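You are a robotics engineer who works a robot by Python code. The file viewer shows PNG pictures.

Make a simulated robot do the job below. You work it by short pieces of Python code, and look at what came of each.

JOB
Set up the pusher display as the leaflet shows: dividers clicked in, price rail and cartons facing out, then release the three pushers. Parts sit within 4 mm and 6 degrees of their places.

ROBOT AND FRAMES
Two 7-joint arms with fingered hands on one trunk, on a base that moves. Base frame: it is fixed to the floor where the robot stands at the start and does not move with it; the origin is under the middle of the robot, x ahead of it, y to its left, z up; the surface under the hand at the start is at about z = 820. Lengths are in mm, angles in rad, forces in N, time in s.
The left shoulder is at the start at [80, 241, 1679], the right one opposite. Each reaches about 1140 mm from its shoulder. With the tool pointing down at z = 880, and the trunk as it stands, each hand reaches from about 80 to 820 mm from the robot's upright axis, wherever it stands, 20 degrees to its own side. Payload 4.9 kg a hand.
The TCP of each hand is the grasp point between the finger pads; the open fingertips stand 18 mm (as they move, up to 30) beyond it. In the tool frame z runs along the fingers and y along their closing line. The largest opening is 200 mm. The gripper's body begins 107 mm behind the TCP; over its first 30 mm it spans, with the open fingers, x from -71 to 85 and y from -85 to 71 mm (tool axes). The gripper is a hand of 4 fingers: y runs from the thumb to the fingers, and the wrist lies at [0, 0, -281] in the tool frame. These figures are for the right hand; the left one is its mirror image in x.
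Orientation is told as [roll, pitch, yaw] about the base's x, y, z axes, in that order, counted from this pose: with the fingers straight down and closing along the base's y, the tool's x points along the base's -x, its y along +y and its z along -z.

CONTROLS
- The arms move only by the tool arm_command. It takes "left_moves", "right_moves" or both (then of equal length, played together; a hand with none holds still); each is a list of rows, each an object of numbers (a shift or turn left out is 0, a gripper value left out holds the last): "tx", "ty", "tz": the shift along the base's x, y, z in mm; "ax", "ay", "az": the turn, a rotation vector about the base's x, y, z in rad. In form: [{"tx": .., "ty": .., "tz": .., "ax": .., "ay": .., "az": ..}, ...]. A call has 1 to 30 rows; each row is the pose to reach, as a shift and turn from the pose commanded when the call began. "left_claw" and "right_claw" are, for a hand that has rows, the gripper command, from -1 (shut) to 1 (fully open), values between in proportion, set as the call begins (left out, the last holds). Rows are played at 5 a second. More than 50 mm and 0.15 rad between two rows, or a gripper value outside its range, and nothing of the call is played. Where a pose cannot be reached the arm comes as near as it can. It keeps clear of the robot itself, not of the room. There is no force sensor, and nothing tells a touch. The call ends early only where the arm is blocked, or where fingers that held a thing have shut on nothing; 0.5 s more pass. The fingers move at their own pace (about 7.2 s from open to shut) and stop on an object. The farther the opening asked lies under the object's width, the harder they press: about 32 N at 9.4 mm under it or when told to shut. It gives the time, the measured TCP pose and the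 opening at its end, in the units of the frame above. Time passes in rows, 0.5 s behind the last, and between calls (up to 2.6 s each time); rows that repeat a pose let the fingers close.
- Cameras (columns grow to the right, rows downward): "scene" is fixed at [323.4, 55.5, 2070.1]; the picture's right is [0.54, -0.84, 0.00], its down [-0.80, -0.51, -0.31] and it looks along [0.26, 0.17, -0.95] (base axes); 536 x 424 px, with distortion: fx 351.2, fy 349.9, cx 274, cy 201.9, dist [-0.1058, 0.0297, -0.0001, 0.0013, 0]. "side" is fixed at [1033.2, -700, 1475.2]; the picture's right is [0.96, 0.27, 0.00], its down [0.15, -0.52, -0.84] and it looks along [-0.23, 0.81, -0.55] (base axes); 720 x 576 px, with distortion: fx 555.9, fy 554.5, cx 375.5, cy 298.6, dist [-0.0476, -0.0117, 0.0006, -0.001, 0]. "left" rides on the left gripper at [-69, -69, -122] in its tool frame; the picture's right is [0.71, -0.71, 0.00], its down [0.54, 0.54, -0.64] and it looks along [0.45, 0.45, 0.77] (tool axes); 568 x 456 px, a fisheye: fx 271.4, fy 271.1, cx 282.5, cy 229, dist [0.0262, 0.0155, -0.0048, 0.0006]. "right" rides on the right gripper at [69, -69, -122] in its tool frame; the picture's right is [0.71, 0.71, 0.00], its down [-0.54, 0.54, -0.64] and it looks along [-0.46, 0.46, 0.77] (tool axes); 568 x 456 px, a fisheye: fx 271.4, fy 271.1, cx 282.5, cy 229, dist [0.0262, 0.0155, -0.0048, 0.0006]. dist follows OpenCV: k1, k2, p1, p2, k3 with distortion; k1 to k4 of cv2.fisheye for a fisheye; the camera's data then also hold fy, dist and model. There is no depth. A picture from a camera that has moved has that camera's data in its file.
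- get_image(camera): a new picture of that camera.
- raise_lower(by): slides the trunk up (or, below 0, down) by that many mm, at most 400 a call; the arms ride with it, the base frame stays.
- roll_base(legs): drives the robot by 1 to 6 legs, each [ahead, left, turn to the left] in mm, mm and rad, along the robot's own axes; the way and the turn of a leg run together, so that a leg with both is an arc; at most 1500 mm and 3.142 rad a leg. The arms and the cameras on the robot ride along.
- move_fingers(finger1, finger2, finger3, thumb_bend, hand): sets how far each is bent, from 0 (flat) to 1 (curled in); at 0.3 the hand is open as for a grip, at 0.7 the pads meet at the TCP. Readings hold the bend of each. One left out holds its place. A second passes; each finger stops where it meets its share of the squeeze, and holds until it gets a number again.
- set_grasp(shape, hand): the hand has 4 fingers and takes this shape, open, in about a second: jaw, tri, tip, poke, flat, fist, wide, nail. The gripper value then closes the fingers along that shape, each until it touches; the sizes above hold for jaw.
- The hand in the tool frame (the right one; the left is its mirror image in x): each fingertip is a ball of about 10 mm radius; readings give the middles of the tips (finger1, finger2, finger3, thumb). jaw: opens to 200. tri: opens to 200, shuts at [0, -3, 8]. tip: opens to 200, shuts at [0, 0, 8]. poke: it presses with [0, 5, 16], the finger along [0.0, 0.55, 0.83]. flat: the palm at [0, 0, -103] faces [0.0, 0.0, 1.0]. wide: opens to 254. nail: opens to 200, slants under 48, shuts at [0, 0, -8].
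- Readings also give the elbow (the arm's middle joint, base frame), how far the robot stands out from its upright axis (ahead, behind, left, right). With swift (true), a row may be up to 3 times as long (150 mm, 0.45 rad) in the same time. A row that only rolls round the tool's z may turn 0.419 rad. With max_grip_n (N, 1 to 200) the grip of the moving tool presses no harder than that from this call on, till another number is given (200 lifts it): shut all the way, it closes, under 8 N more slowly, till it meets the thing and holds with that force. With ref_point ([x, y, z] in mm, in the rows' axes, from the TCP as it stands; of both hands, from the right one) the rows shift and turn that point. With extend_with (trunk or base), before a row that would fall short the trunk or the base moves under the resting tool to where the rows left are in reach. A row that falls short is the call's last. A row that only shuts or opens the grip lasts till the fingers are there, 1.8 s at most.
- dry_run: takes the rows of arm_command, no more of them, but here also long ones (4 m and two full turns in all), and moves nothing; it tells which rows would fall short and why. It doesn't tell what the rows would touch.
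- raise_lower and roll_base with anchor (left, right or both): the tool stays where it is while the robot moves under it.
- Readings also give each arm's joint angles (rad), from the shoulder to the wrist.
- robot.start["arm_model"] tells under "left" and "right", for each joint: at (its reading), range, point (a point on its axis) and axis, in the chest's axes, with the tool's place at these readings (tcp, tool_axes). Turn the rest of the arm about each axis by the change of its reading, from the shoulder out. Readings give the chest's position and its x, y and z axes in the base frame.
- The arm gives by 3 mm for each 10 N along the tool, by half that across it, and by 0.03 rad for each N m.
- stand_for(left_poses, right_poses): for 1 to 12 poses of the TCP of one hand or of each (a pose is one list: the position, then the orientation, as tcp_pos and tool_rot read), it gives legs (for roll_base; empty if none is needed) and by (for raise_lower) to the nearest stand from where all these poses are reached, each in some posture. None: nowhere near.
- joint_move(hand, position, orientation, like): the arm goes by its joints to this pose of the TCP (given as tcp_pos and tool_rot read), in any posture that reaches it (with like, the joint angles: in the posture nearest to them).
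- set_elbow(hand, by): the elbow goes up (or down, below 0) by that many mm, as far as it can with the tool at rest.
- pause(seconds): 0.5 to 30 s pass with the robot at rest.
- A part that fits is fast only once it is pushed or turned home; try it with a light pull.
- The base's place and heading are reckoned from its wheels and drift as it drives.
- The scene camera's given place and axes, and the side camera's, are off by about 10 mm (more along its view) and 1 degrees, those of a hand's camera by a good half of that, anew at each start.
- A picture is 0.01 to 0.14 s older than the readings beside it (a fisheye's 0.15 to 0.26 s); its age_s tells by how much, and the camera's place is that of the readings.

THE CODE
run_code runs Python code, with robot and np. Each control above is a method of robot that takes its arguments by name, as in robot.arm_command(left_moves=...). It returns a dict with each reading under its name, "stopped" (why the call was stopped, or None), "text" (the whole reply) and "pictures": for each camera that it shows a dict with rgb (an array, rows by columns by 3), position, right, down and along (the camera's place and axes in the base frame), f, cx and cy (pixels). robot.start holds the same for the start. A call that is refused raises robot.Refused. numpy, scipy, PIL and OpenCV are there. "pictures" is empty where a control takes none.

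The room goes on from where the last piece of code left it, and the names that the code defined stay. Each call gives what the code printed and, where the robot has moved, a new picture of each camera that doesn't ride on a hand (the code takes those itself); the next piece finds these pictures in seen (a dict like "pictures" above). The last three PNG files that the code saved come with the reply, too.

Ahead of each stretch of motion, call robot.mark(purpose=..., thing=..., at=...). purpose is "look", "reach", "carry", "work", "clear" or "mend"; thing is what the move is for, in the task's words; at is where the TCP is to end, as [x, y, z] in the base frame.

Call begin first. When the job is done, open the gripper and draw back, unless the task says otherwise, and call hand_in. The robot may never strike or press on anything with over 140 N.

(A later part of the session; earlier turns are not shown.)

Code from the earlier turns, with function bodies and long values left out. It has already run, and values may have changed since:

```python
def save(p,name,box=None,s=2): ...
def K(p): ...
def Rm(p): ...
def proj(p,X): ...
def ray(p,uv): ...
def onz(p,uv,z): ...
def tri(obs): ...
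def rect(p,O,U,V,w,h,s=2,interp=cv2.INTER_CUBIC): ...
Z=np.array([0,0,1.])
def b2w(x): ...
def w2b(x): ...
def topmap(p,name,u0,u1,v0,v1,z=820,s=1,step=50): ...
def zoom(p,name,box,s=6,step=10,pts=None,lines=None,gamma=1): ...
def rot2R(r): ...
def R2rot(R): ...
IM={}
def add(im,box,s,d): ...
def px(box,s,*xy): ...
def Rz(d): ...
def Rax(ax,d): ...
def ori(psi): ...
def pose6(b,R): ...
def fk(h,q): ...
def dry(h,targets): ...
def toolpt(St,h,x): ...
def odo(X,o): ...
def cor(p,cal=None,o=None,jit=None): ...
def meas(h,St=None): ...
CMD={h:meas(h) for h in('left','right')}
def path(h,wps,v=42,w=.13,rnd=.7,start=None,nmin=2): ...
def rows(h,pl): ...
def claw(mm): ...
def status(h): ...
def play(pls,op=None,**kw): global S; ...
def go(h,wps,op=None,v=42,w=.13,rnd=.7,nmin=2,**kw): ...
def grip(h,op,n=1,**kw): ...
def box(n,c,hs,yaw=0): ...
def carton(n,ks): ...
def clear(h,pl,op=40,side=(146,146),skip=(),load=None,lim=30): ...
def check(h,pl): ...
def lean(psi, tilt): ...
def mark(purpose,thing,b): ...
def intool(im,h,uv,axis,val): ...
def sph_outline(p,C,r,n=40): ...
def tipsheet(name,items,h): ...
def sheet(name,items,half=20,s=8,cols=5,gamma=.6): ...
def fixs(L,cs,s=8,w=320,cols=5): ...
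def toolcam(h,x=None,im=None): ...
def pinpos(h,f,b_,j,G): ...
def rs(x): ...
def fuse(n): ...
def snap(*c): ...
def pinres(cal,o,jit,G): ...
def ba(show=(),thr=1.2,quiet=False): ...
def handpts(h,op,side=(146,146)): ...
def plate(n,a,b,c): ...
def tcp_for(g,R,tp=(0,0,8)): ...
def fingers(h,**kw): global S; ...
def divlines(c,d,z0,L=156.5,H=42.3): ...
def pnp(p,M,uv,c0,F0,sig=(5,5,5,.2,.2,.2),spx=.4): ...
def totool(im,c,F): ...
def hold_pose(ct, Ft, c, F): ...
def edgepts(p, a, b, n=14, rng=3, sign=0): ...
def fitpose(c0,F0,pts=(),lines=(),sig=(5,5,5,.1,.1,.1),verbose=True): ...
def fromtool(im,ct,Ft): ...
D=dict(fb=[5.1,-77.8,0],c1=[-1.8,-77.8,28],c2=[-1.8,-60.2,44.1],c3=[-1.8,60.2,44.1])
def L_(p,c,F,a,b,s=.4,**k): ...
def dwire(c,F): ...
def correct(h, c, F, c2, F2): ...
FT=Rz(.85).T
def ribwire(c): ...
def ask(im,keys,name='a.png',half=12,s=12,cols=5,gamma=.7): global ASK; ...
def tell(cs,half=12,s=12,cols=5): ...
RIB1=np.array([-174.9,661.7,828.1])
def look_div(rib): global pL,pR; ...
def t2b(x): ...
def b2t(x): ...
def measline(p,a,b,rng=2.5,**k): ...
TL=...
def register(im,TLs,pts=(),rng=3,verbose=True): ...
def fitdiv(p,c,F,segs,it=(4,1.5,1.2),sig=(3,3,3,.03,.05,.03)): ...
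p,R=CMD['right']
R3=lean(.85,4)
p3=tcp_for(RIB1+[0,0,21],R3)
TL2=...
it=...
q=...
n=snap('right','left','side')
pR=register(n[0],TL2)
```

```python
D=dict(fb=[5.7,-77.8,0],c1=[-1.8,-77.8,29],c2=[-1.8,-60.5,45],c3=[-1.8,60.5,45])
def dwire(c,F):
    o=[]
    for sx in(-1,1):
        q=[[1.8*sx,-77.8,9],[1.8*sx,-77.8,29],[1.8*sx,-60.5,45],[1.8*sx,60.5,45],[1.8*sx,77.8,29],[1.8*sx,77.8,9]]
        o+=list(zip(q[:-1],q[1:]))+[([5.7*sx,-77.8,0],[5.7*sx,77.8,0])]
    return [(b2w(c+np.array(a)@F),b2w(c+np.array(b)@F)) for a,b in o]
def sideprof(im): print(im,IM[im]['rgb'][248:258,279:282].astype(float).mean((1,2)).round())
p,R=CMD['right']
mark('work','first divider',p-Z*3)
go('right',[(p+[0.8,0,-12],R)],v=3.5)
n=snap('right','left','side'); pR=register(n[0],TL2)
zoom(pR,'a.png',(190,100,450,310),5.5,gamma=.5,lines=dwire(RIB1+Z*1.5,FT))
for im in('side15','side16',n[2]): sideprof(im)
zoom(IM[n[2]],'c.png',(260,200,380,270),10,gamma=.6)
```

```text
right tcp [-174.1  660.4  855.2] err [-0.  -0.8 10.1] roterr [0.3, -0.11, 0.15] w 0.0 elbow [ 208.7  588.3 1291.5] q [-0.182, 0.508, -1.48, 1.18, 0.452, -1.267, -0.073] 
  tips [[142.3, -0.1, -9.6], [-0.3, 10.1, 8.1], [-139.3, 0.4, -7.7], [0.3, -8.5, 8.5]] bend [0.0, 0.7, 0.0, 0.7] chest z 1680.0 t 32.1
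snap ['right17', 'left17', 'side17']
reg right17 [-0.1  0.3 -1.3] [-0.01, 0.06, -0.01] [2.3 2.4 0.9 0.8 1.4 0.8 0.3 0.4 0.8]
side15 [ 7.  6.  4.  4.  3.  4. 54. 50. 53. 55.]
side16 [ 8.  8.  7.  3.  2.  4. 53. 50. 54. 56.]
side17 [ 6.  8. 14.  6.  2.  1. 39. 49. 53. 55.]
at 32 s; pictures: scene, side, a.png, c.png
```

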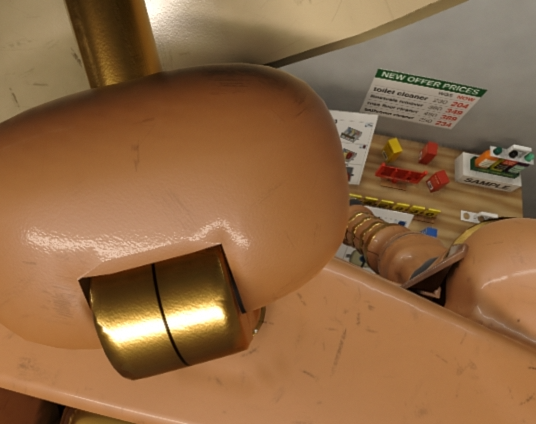

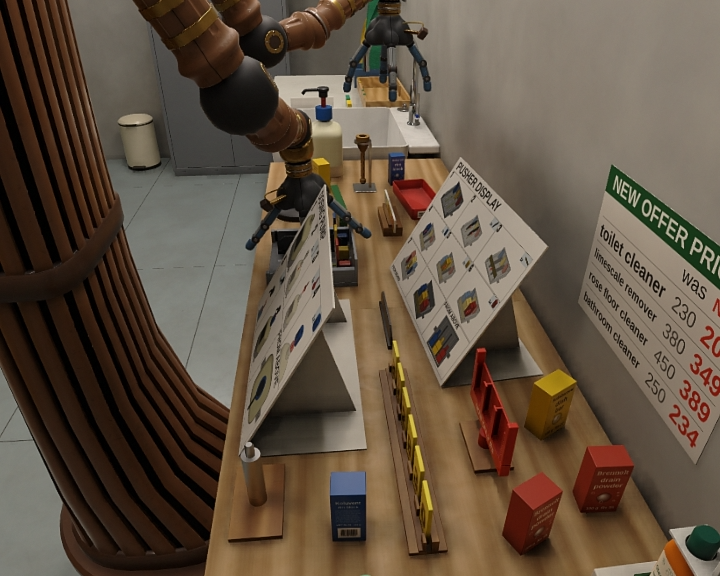

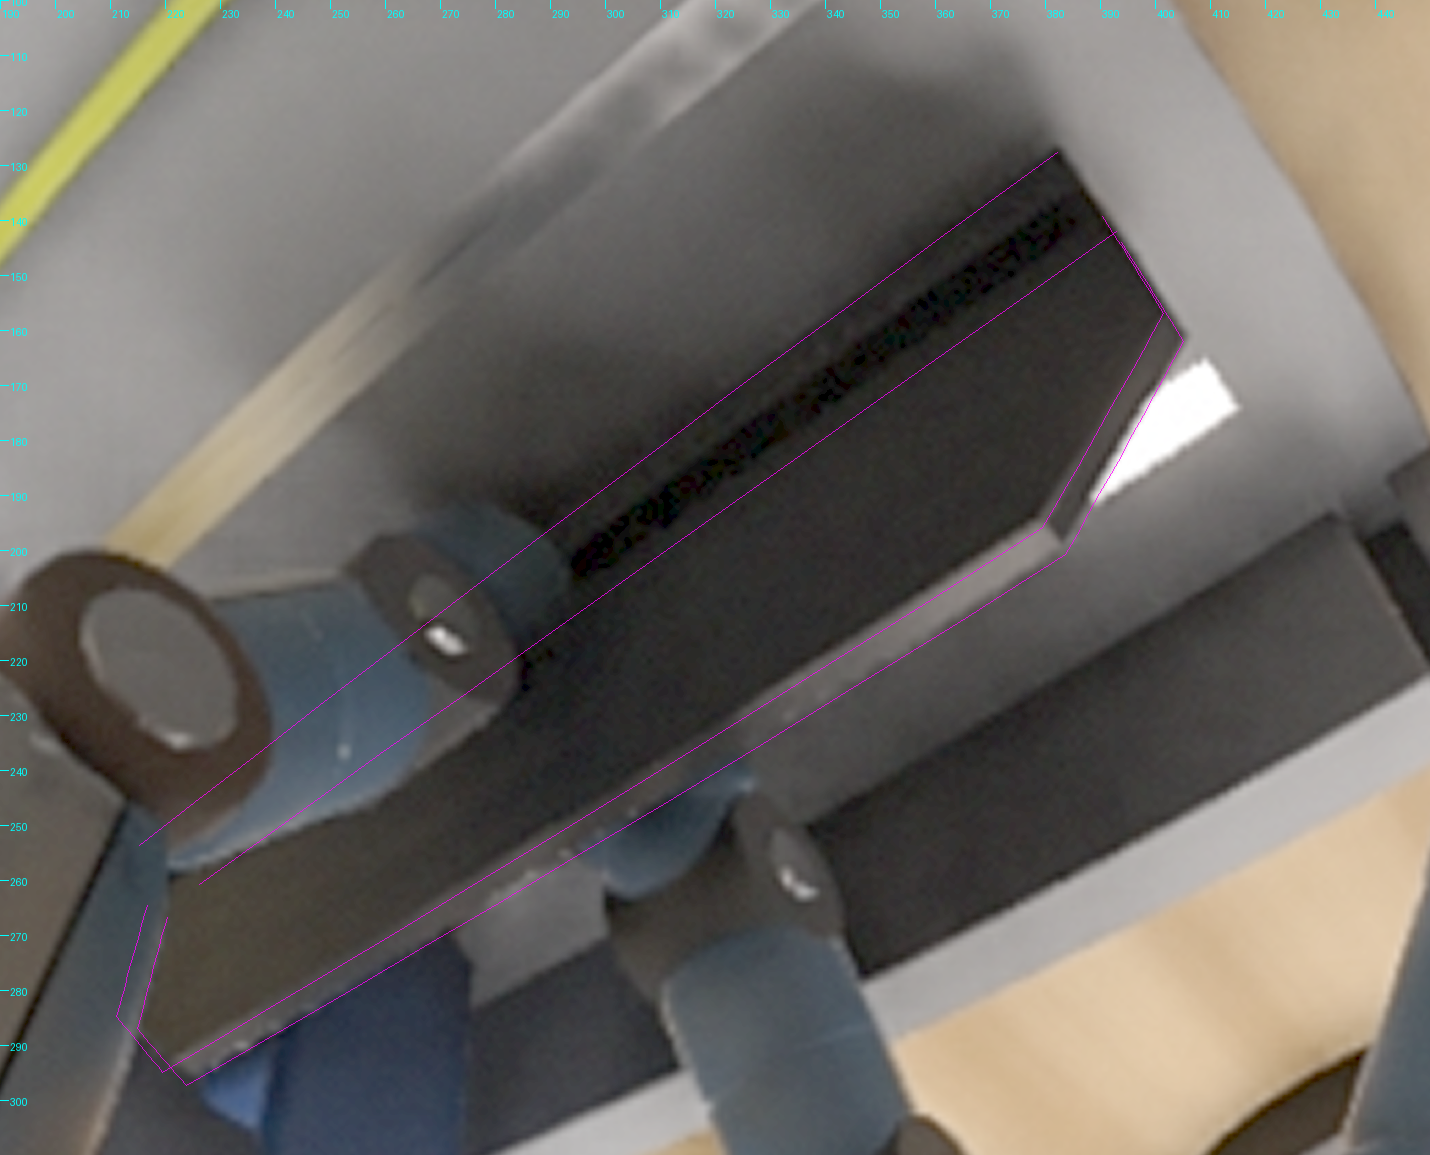

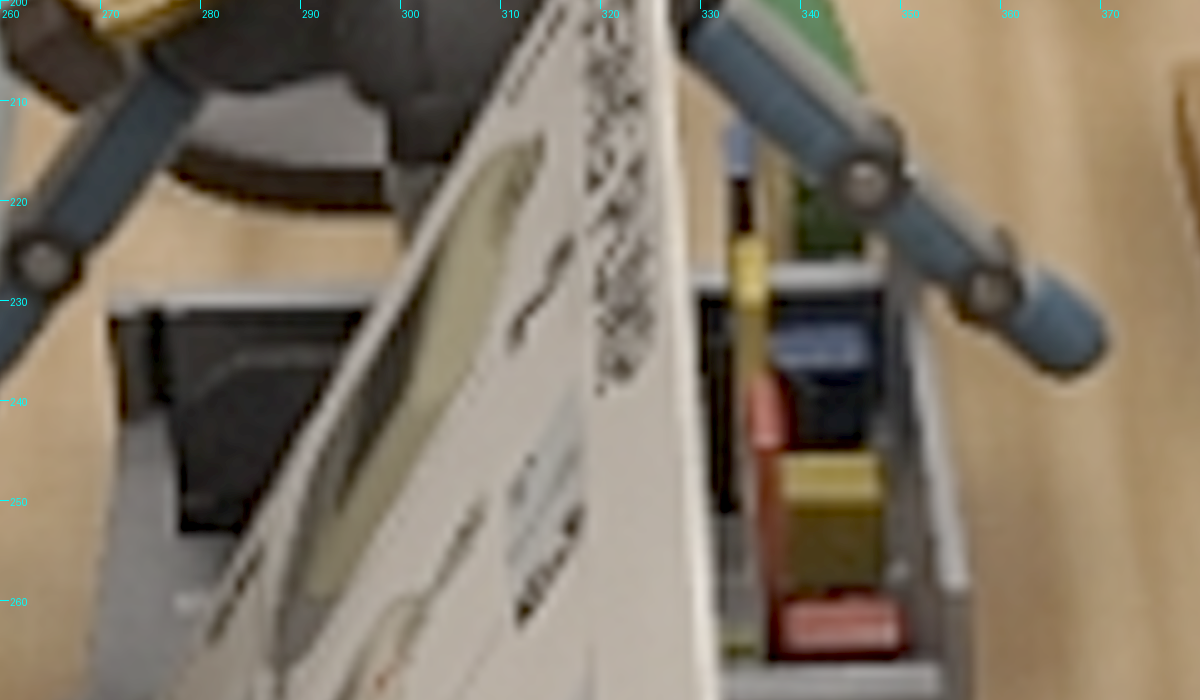

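```python
p,R=CMD['right']
go('right',[(p+[0,0,14],R)],v=5)
n=snap('right','left','side'); pR=register(n[0],TL2)
zoom(pR,'a.png',(190,100,450,310),5.5,gamma=.5,lines=dwire(RIB1+Z*1.5,FT))
for im in('side16','side17',n[2]): sideprof(im)
for im in('right15','right16','right17',n[0]): print(im,w2b(cor(im)['position']))
```

```text
right tcp [-174.6  660.2  857.5] err [-0.5 -1.  -1.6] roterr [0.18, -0.11, 0.2] w 0.0 elbow [ 212.9  585.2 1287.3] q [-0.166, 0.503, -1.485, 1.199, 0.443, -1.279, -0.073] 
  tips [[139.7, 0.6, -7.4], [-0.3, 10.1, 8.1], [-137.4, -0.6, -6.3], [0.5, -9.4, 9.0]] bend [0.02, 0.7, 0.07, 0.7] chest z 1678.2 t 33.6
snap ['right18', 'left18', 'side18']
reg right18 [-0.2  0.3 -1.4] [0.0, 0.07, -0.03] [2.9 2.4 0.8 1.  1.6 1.1 0.1 0.3 1.1]
side16 [ 8.  8.  7.  3.  2.  4. 53. 50. 54. 56.]
side17 [ 6.  8. 14.  6.  2.  1. 39. 49. 53. 55.]
side18 [ 5.  7. 12.  6.  2.  1. 39. 49. 54. 56.]
right15 [-98.7 580.9 972.3]
right16 [-98.  580.9 973. ]
right17 [-97.6 580.9 970.8]
right18 [-97.6 581.3 973. ]
at 34 s; pictures: scene, side, a.png
```

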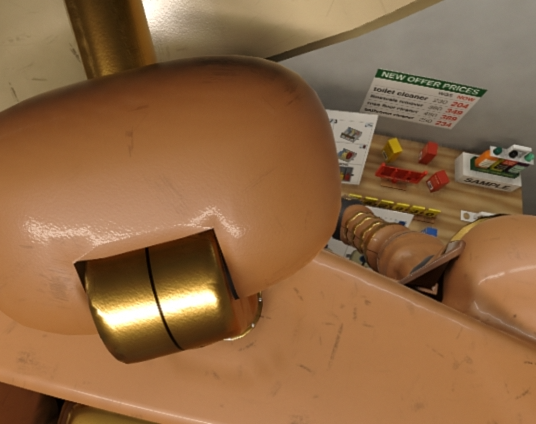

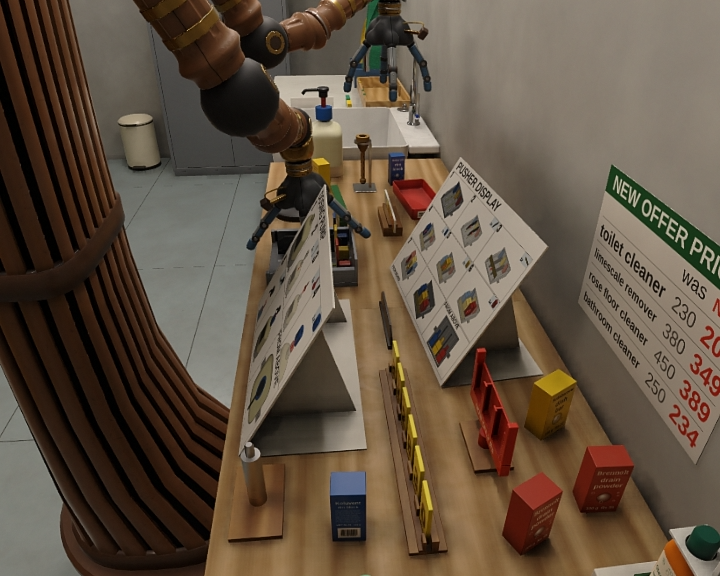

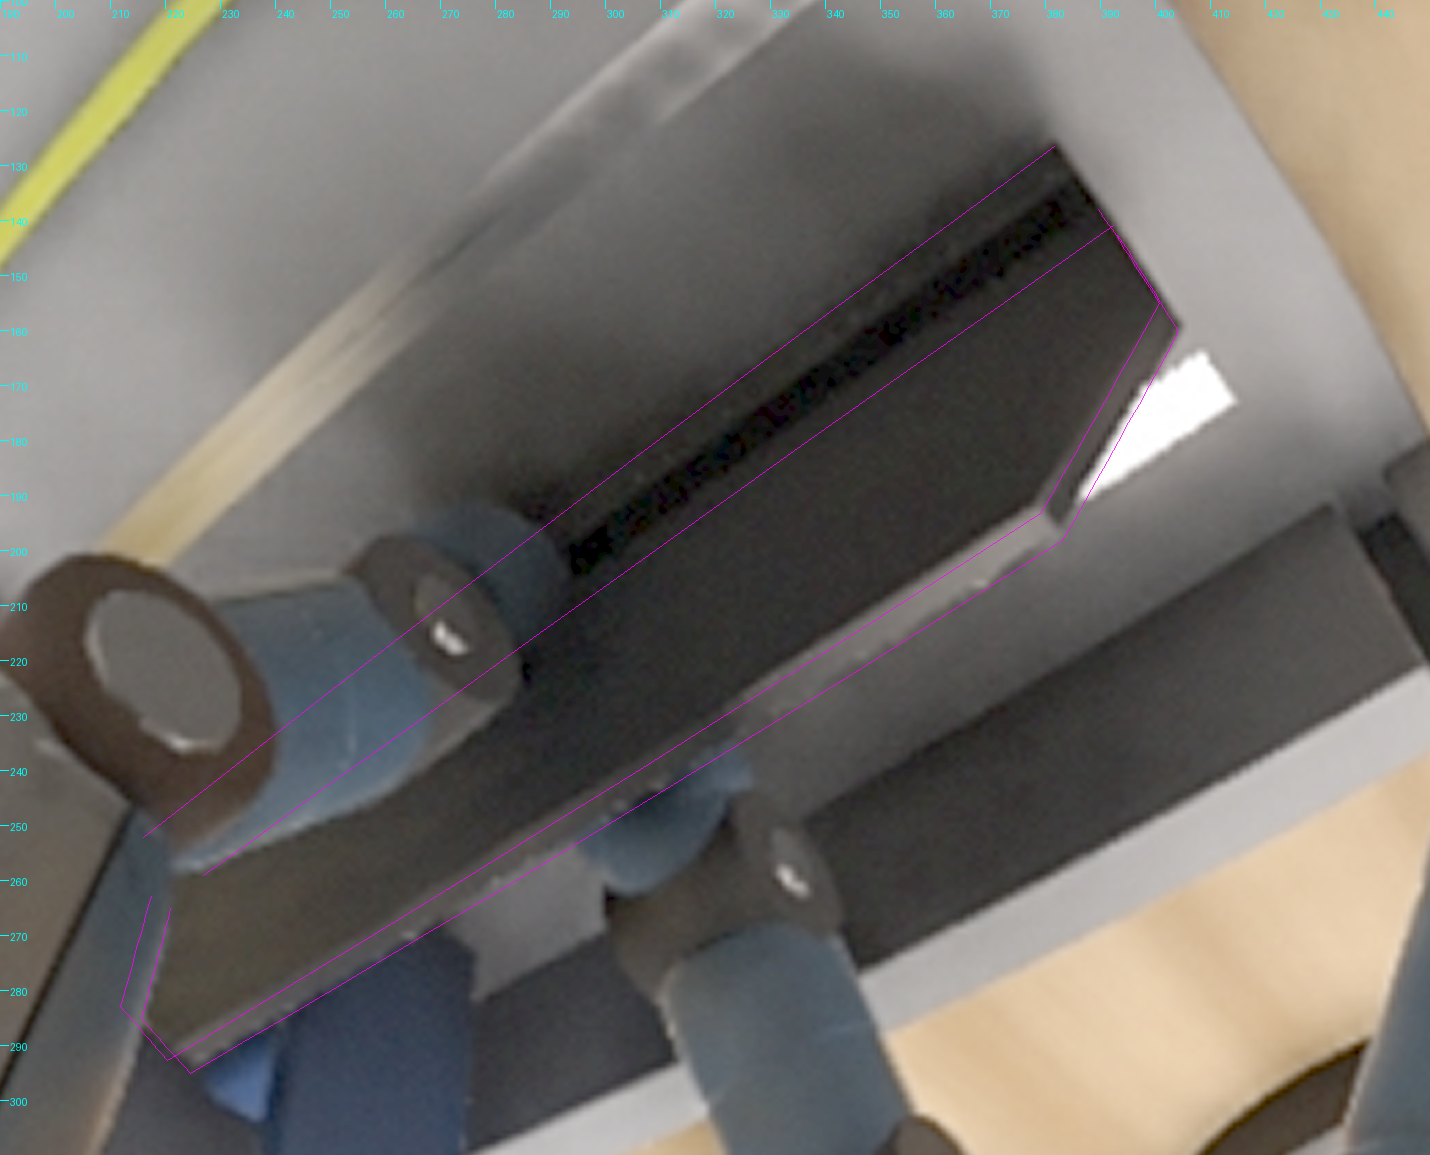

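```python
p,R=CMD['right']
play({'right':[(p+[0,0,2.2],R)]})
n=snap('right','side'); pR=register(n[0],TL2)
sideprof(n[1]); print(w2b(pR['position']))
zoom(pR,'a.png',(190,100,450,310),4,gamma=.5,lines=dwire(RIB1+Z*1.5,FT))
```

```text
right tcp [-173.9  661.3  861.1] err [ 0.2  0.1 -0.2] roterr [0.3, 0.0, 0.21] w 0.0 elbow [ 214.5  585.5 1290.5] q [-0.159, 0.503, -1.487, 1.211, 0.44, -1.288, -0.073] 
  tips [[133.6, 0.1, -4.4], [0.0, 8.2, 7.3], [-134.4, 0.3, -2.8], [-0.3, -9.1, 7.7]] bend [0.13, 0.7, 0.12, 0.7] chest z 1678.3 t 34.3
snap ['right19', 'side19']
reg right19 [-0.1  0.2 -0.9] [-0.01, 0.03, 0.01] [1.8 0.8 0.7 1.  1.6 0.7 0.4 0.5 1.4]
side19 [ 6.  2.  4.  3. 14. 38. 35. 42. 45. 50.]
[-97.3 581.8 976.7]
at 34 s; pictures: scene, side, a.png
```

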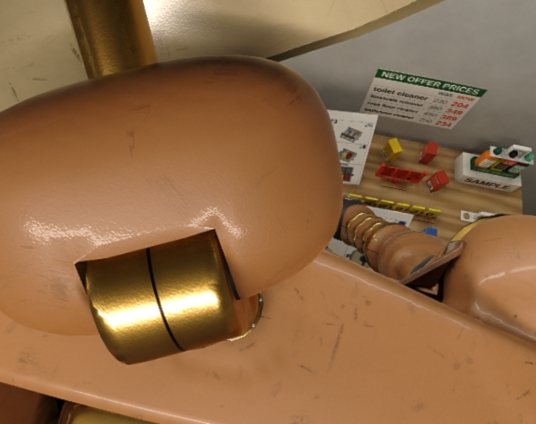

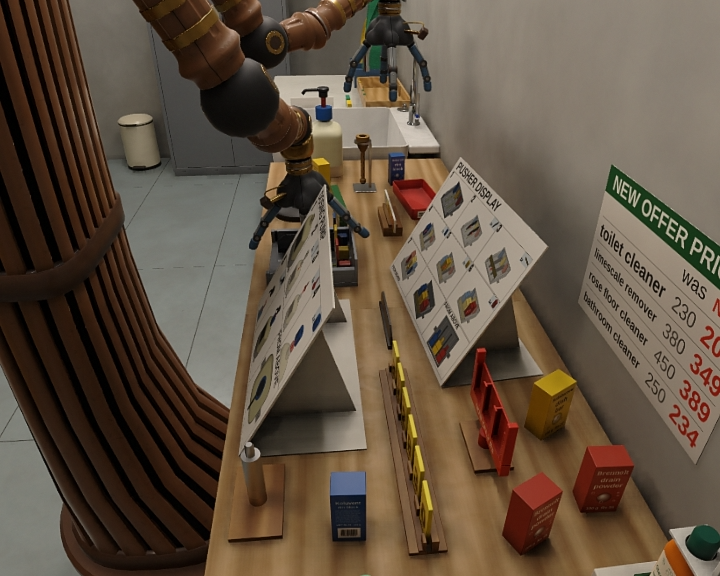

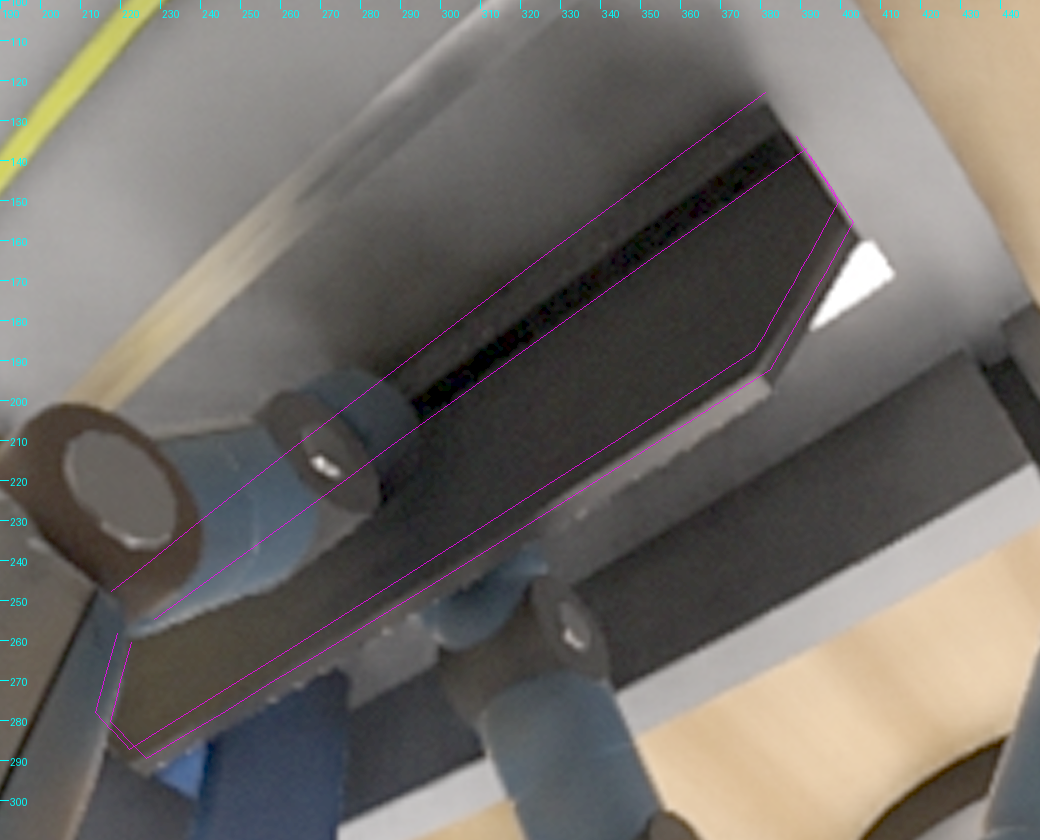

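```python
p,R=CMD['right']
mark('mend','first divider',p-Z*6)
fingers('right',finger1=0.0,finger3=0.0)
go('right',[(p+[0,0,9],R)],v=6)
n=snap('right','side'); pR=register(n[0],TL2)
zoom(pR,'a.png',(190,100,450,310),5,gamma=.5,lines=dwire(RIB1+Z*13.5,FT)+ribwire(RIB1)); print(w2b(pR['position']))
```

```text
right tcp [-173.6  659.8  860.8] err [ 0.5 -1.4 -0.5] roterr [0.18, -0.11, 0.15] w 126.3 elbow [ 212.9  584.6 1289.2] q [-0.159, 0.503, -1.487, 1.21, 0.442, -1.288, -0.073] 
  tips [[140.0, -0.6, -9.8], [0.0, 8.2, 7.3], [-138.6, 0.1, -6.7], [0.6, -8.2, 8.7]] bend [0.02, 0.7, 0.0, 0.7] chest z 1678.3 t 35.2
right tcp [-173.9  659.5  870.7] err [ 0.2 -1.7  0.4] roterr [0.18, 0.0, 0.21] w 126.3 elbow [ 218.3  588.  1287. ] q [-0.14, 0.499, -1.492, 1.244, 0.436, -1.314, -0.073] 
  tips [[140.0, -0.6, -9.8], [0.0, 8.2, 7.3], [-138.6, 0.1, -6.7], [0.6, -8.2, 8.7]] bend [0.02, 0.7, 0.0, 0.7] chest z 1678.3 t 36.2
snap ['right20', 'side20']
reg right20 [ 0.2  1.1 -2.8] [-0.02, 0.11, -0.05] [2.9 4.9 0.5 1.1 1.1 1.  0.2 0.5 2.6]
[-96.9 581.3 984.4]
at 36 s; pictures: scene, side, a.png
```

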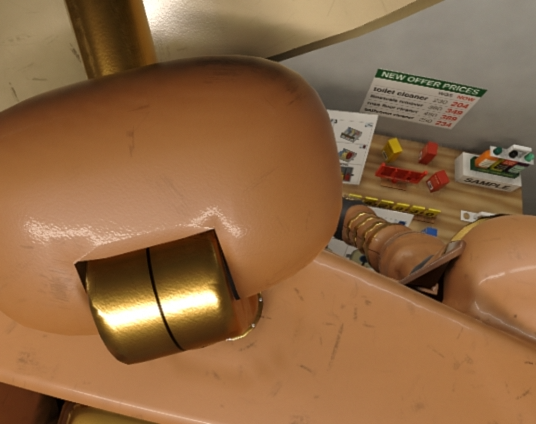

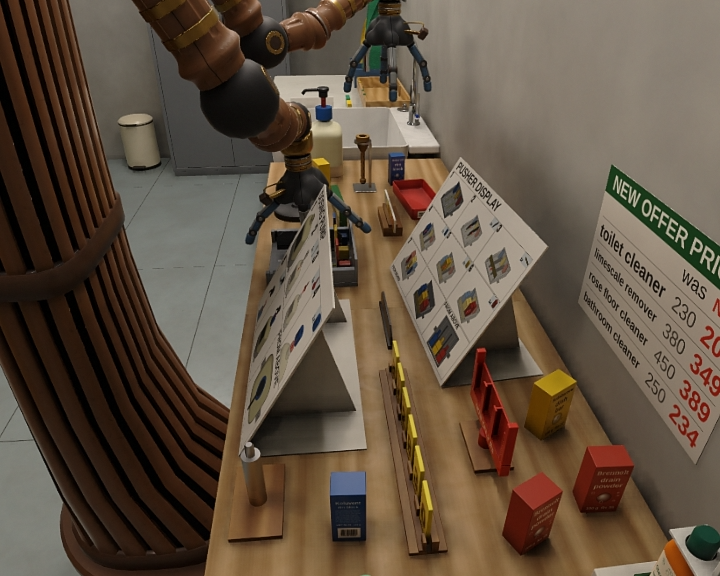

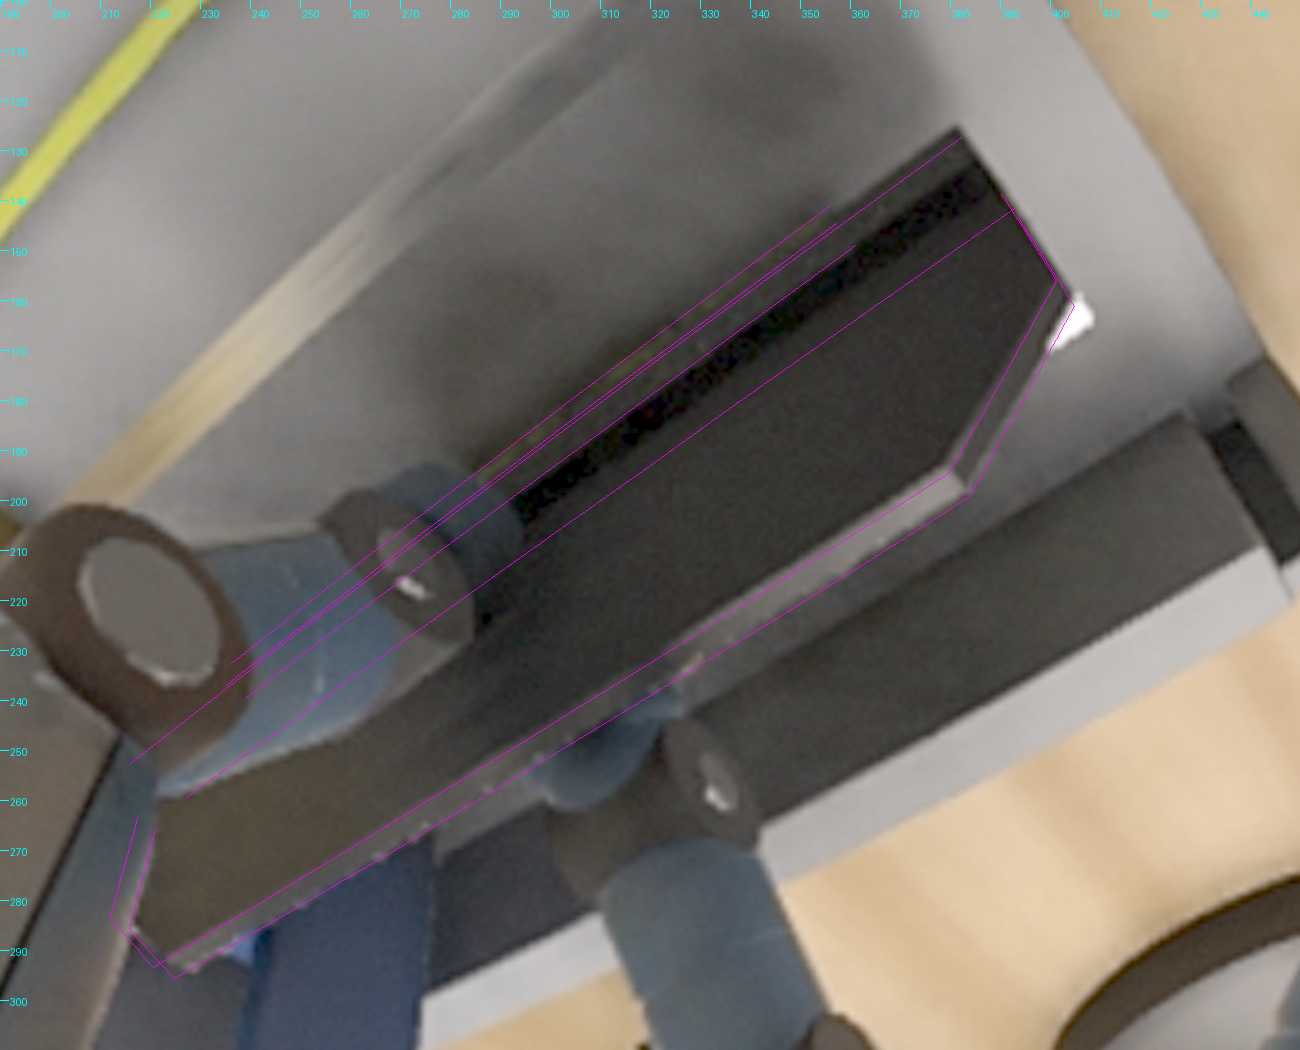

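```python
p,R=CMD['right']
mark('work','first divider',[p[0]-1.2,p[1],855])
go('right',[([p[0]-1.2,p[1],864],R),([p[0]-1.2,p[1],856],R),([p[0]-.4,p[1],845],R)],v=4.5,rnd=.3)
n=snap('right','side'); pR=register(n[0],TL2)
sideprof('side17'); sideprof(n[1]); print(w2b(pR['position']))
zoom(pR,'a.png',(190,100,450,310),5.5,gamma=.5,lines=dwire(RIB1+Z*1.5,FT))
```

```text
right tcp [-174.4  660.6  855.3] err [ 0.1 -0.5 10.3] roterr [0.3, 0.0, 0.1] w 126.4 elbow [ 207.4  584.3 1291.1] q [-0.182, 0.503, -1.47, 1.182, 0.443, -1.269, -0.079] 
  tips [[140.0, -0.6, -9.8], [0.1, 7.3, 5.2], [-138.6, 0.1, -6.7], [0.6, -8.9, 8.2]] bend [0.02, 0.71, 0.0, 0.7] chest z 1679.3 t 37.8
snap ['right21', 'side21']
reg right21 [-0.4  0.3 -0.5] [-0.04, 0.1, -0.01] [2.6 2.3 0.6 1.1 1.2 0.9 0.3 0.4 0.5]
side17 [ 6.  8. 14.  6.  2.  1. 39. 49. 53. 55.]
side21 [ 6.  8. 11.  6.  2.  1. 44. 49. 53. 55.]
[-98.2 581.1 971.5]
at 38 s; pictures: scene, side, a.png
```

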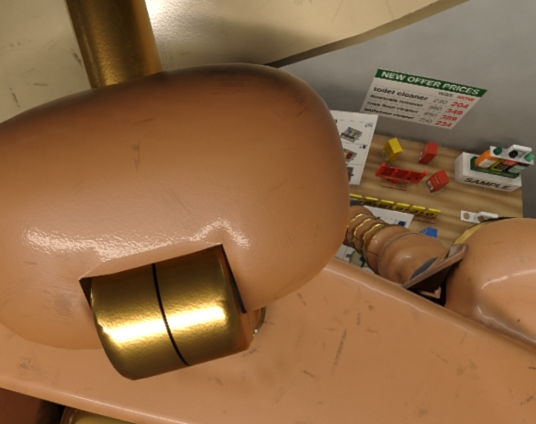

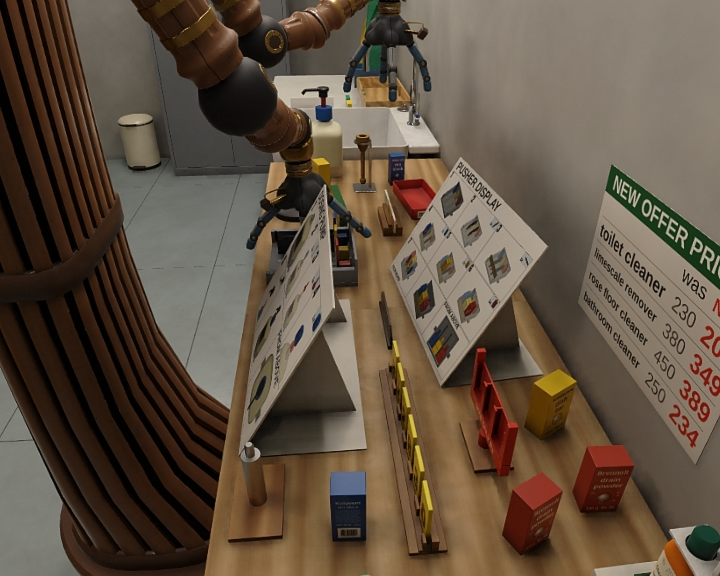

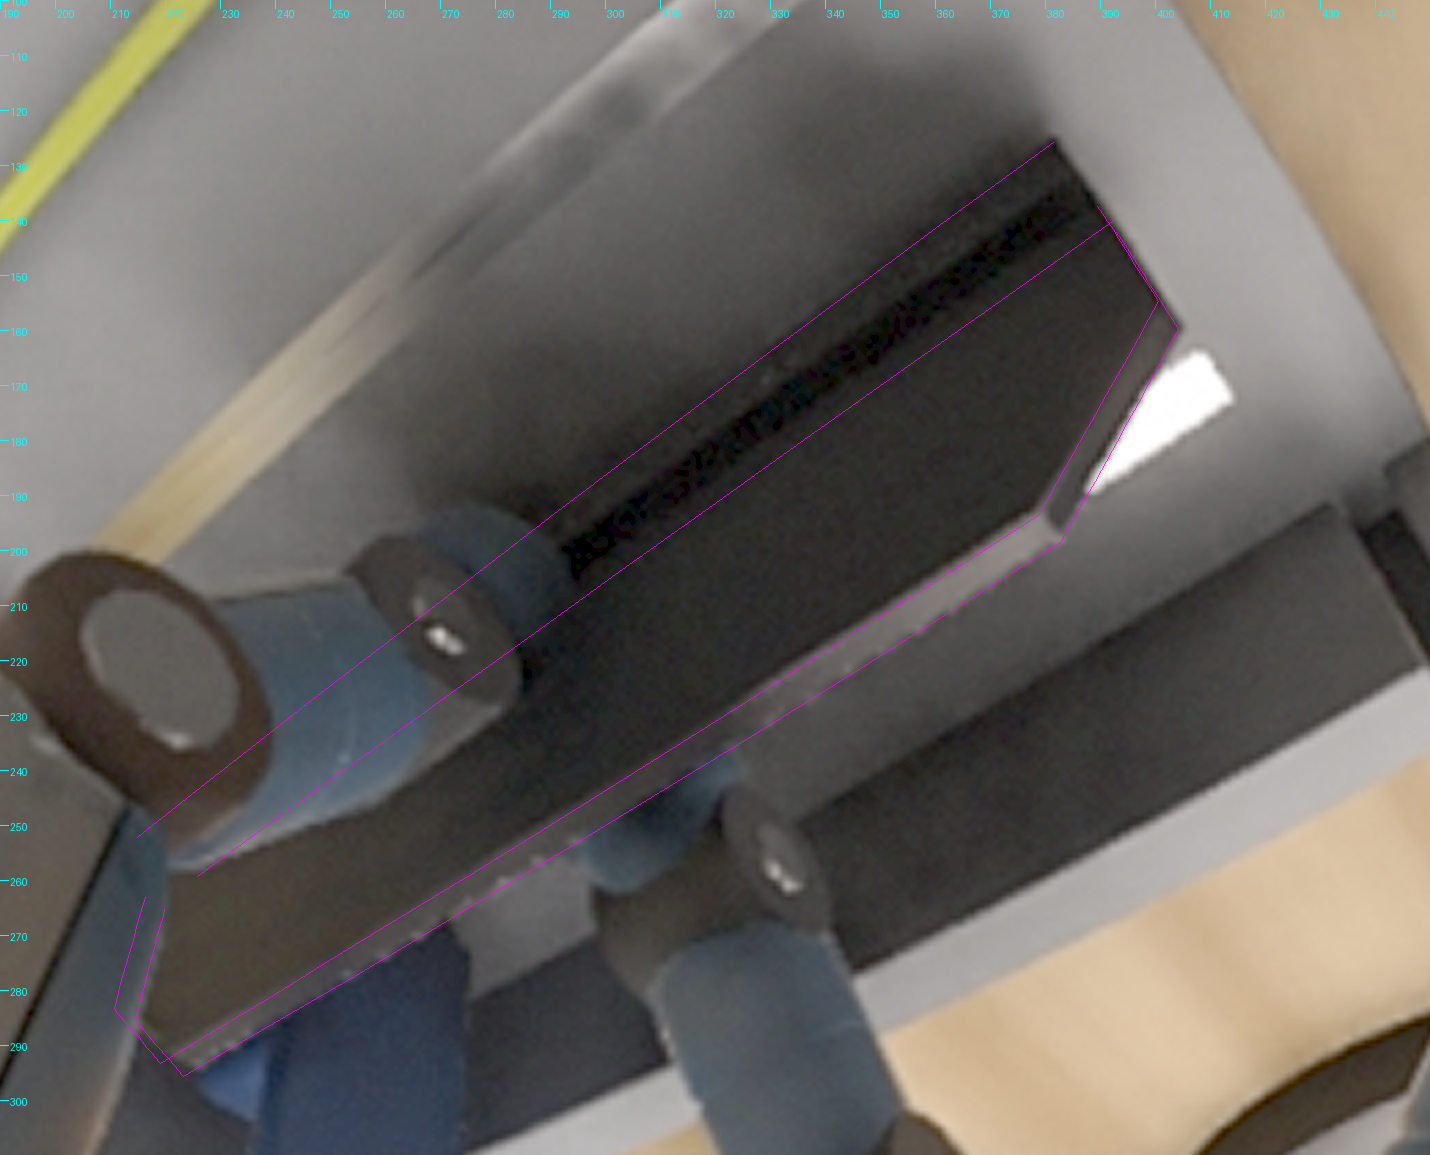

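```python
p,R=CMD['right']
go('right',[([p[0],p[1],840],R)],v=4.5)
n=snap('right','side'); pR=register(n[0],TL2); sideprof(n[1]); print(w2b(pR['position']))
zoom(pR,'a.png',(190,100,450,310),4,gamma=.5,lines=dwire(RIB1+Z*1.5,FT))
dz=w2b(pR['position'])[2]-970.8
go('right',[([p[0],p[1],859+min(dz+.7,0)],R)],v=6)
n=snap('right','side'); pR=register(n[0],TL2); sideprof(n[1]); print(CMD['right'][0],w2b(pR['position']))
zoom(pR,'b.png',(190,100,450,310),4,gamma=.5,lines=dwire(RIB1+Z*1.5,FT))
```

```text
right tcp [-174.8  660.6  855. ] err [-0.3 -0.5 15. ] roterr [0.3, 0.12, 0.1] w 126.4 elbow [ 205.7  584.7 1289. ] q [-0.185, 0.503, -1.466, 1.178, 0.445, -1.265, -0.08] 
  tips [[140.0, -0.6, -9.8], [0.1, 7.3, 5.2], [-138.6, 0.1, -6.7], [0.6, -8.9, 8.2]] bend [0.02, 0.71, 0.0, 0.7] chest z 1680.3 t 38.7
snap ['right22', 'side22']
reg right22 [-0.7  0.3 -0.7] [-0.03, 0.08, -0.02] [2.5 2.4 0.9 0.7 1.2 1.  0.4 0.3 1. ]
side22 [ 6.  8. 12.  6.  2.  2. 45. 49. 54. 56.]
[-98.6 581.2 970.8]
right tcp [-176.9  660.   856.5] err [-2.4 -1.2 -2.5] roterr [0.18, -0.11, 0.2] w 126.4 elbow [ 210.4  586.3 1288.3] q [-0.169, 0.506, -1.487, 1.196, 0.449, -1.278, -0.072] 
  tips [[140.0, -0.6, -9.8], [-0.2, 7.7, 7.2], [-138.6, 0.1, -6.7], [0.3, -10.4, 8.5]] bend [0.02, 0.71, 0.0, 0.7] chest z 1679.8 t 40.1
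snap ['right23', 'side23']
reg right23 [ 1.3  0.4 -0.8] [-0.01, 0.03, 0.0] [1.9 2.2 0.7 1.  1.3 0.6 0.4 0.5 1. ]
side23 [ 6.  8. 13.  8.  2.  1. 38. 49. 53. 55.]
[-174.5  661.1  859. ] [-98.5 581.3 972.8]
at 40 s; pictures: scene, side, a.png, b.png
```

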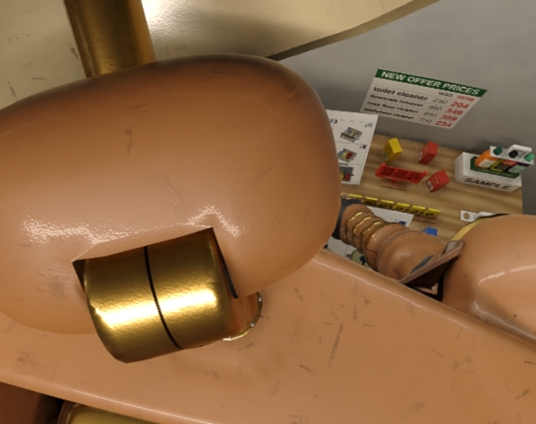

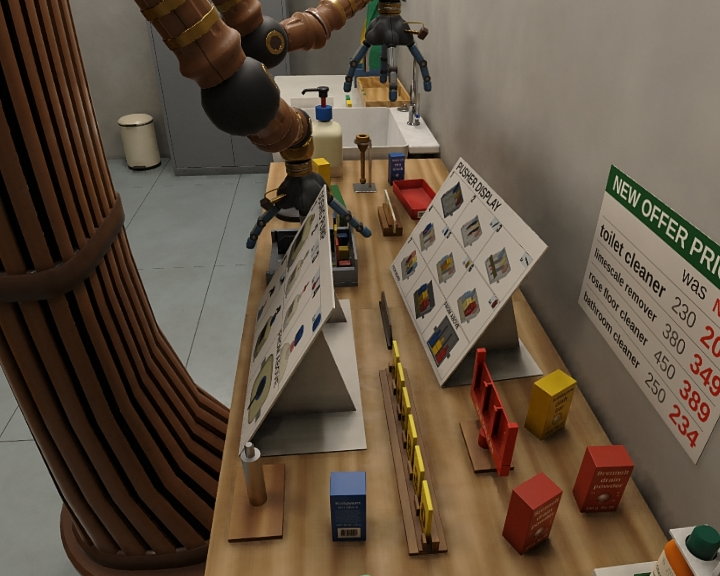

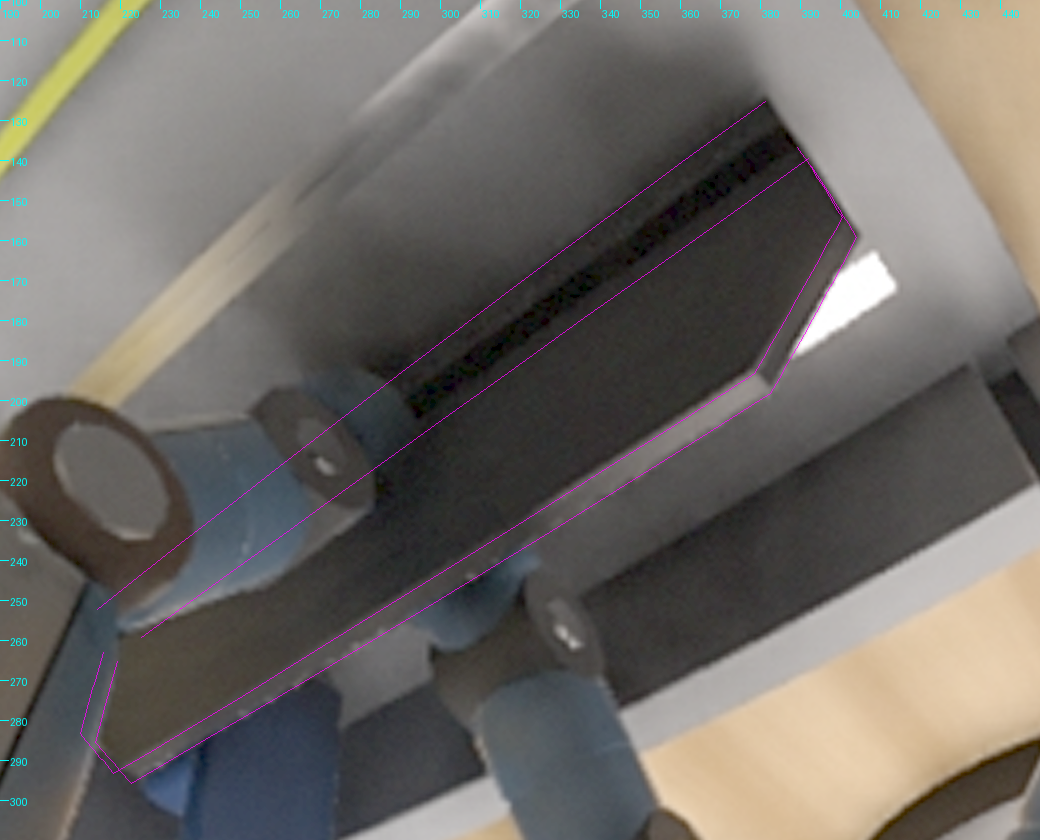

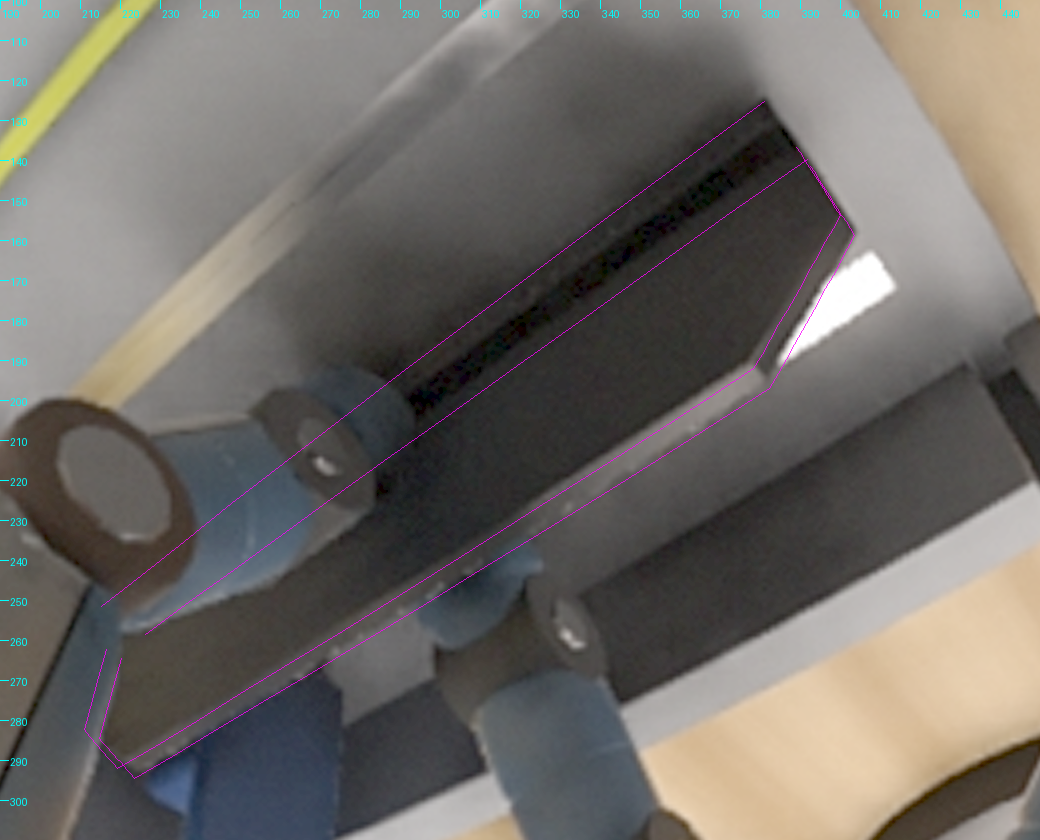

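```python
p,R=CMD['right']
play({'right':[(p+[0,0,1.1],R),(p+[0,0,2.3],R)]})
n=snap('right','side'); pR=register(n[0],TL2)
sideprof(n[1]); print(w2b(pR['position']))
zoom(pR,'a.png',(190,100,450,310),4,gamma=.5,lines=dwire(RIB1+Z*1.5,FT))
```

```text
right tcp [-173.6  660.5  861.4] err [ 0.9 -0.6  0.1] roterr [0.18, -0.05, 0.21] w 126.4 elbow [ 215.1  586.3 1289.4] q [-0.159, 0.504, -1.491, 1.21, 0.443, -1.286, -0.07] 
  tips [[140.0, -0.6, -9.8], [-0.2, 7.7, 7.2], [-138.6, 0.1, -6.7], [0.4, -8.6, 8.8]] bend [0.02, 0.71, 0.0, 0.7] chest z 1679.7 t 40.7
snap ['right24', 'side24']
reg right24 [-0.4  0.5 -2. ] [-0.02, 0.08, -0.0] [2.2 2.4 0.6 1.  1.3 0.9 0.  0.4 0.9]
side24 [ 7.  3.  4.  4.  4. 36. 33. 38. 40. 45.]
[-97.7 581.7 975.8]
at 41 s; pictures: scene, side, a.png
```

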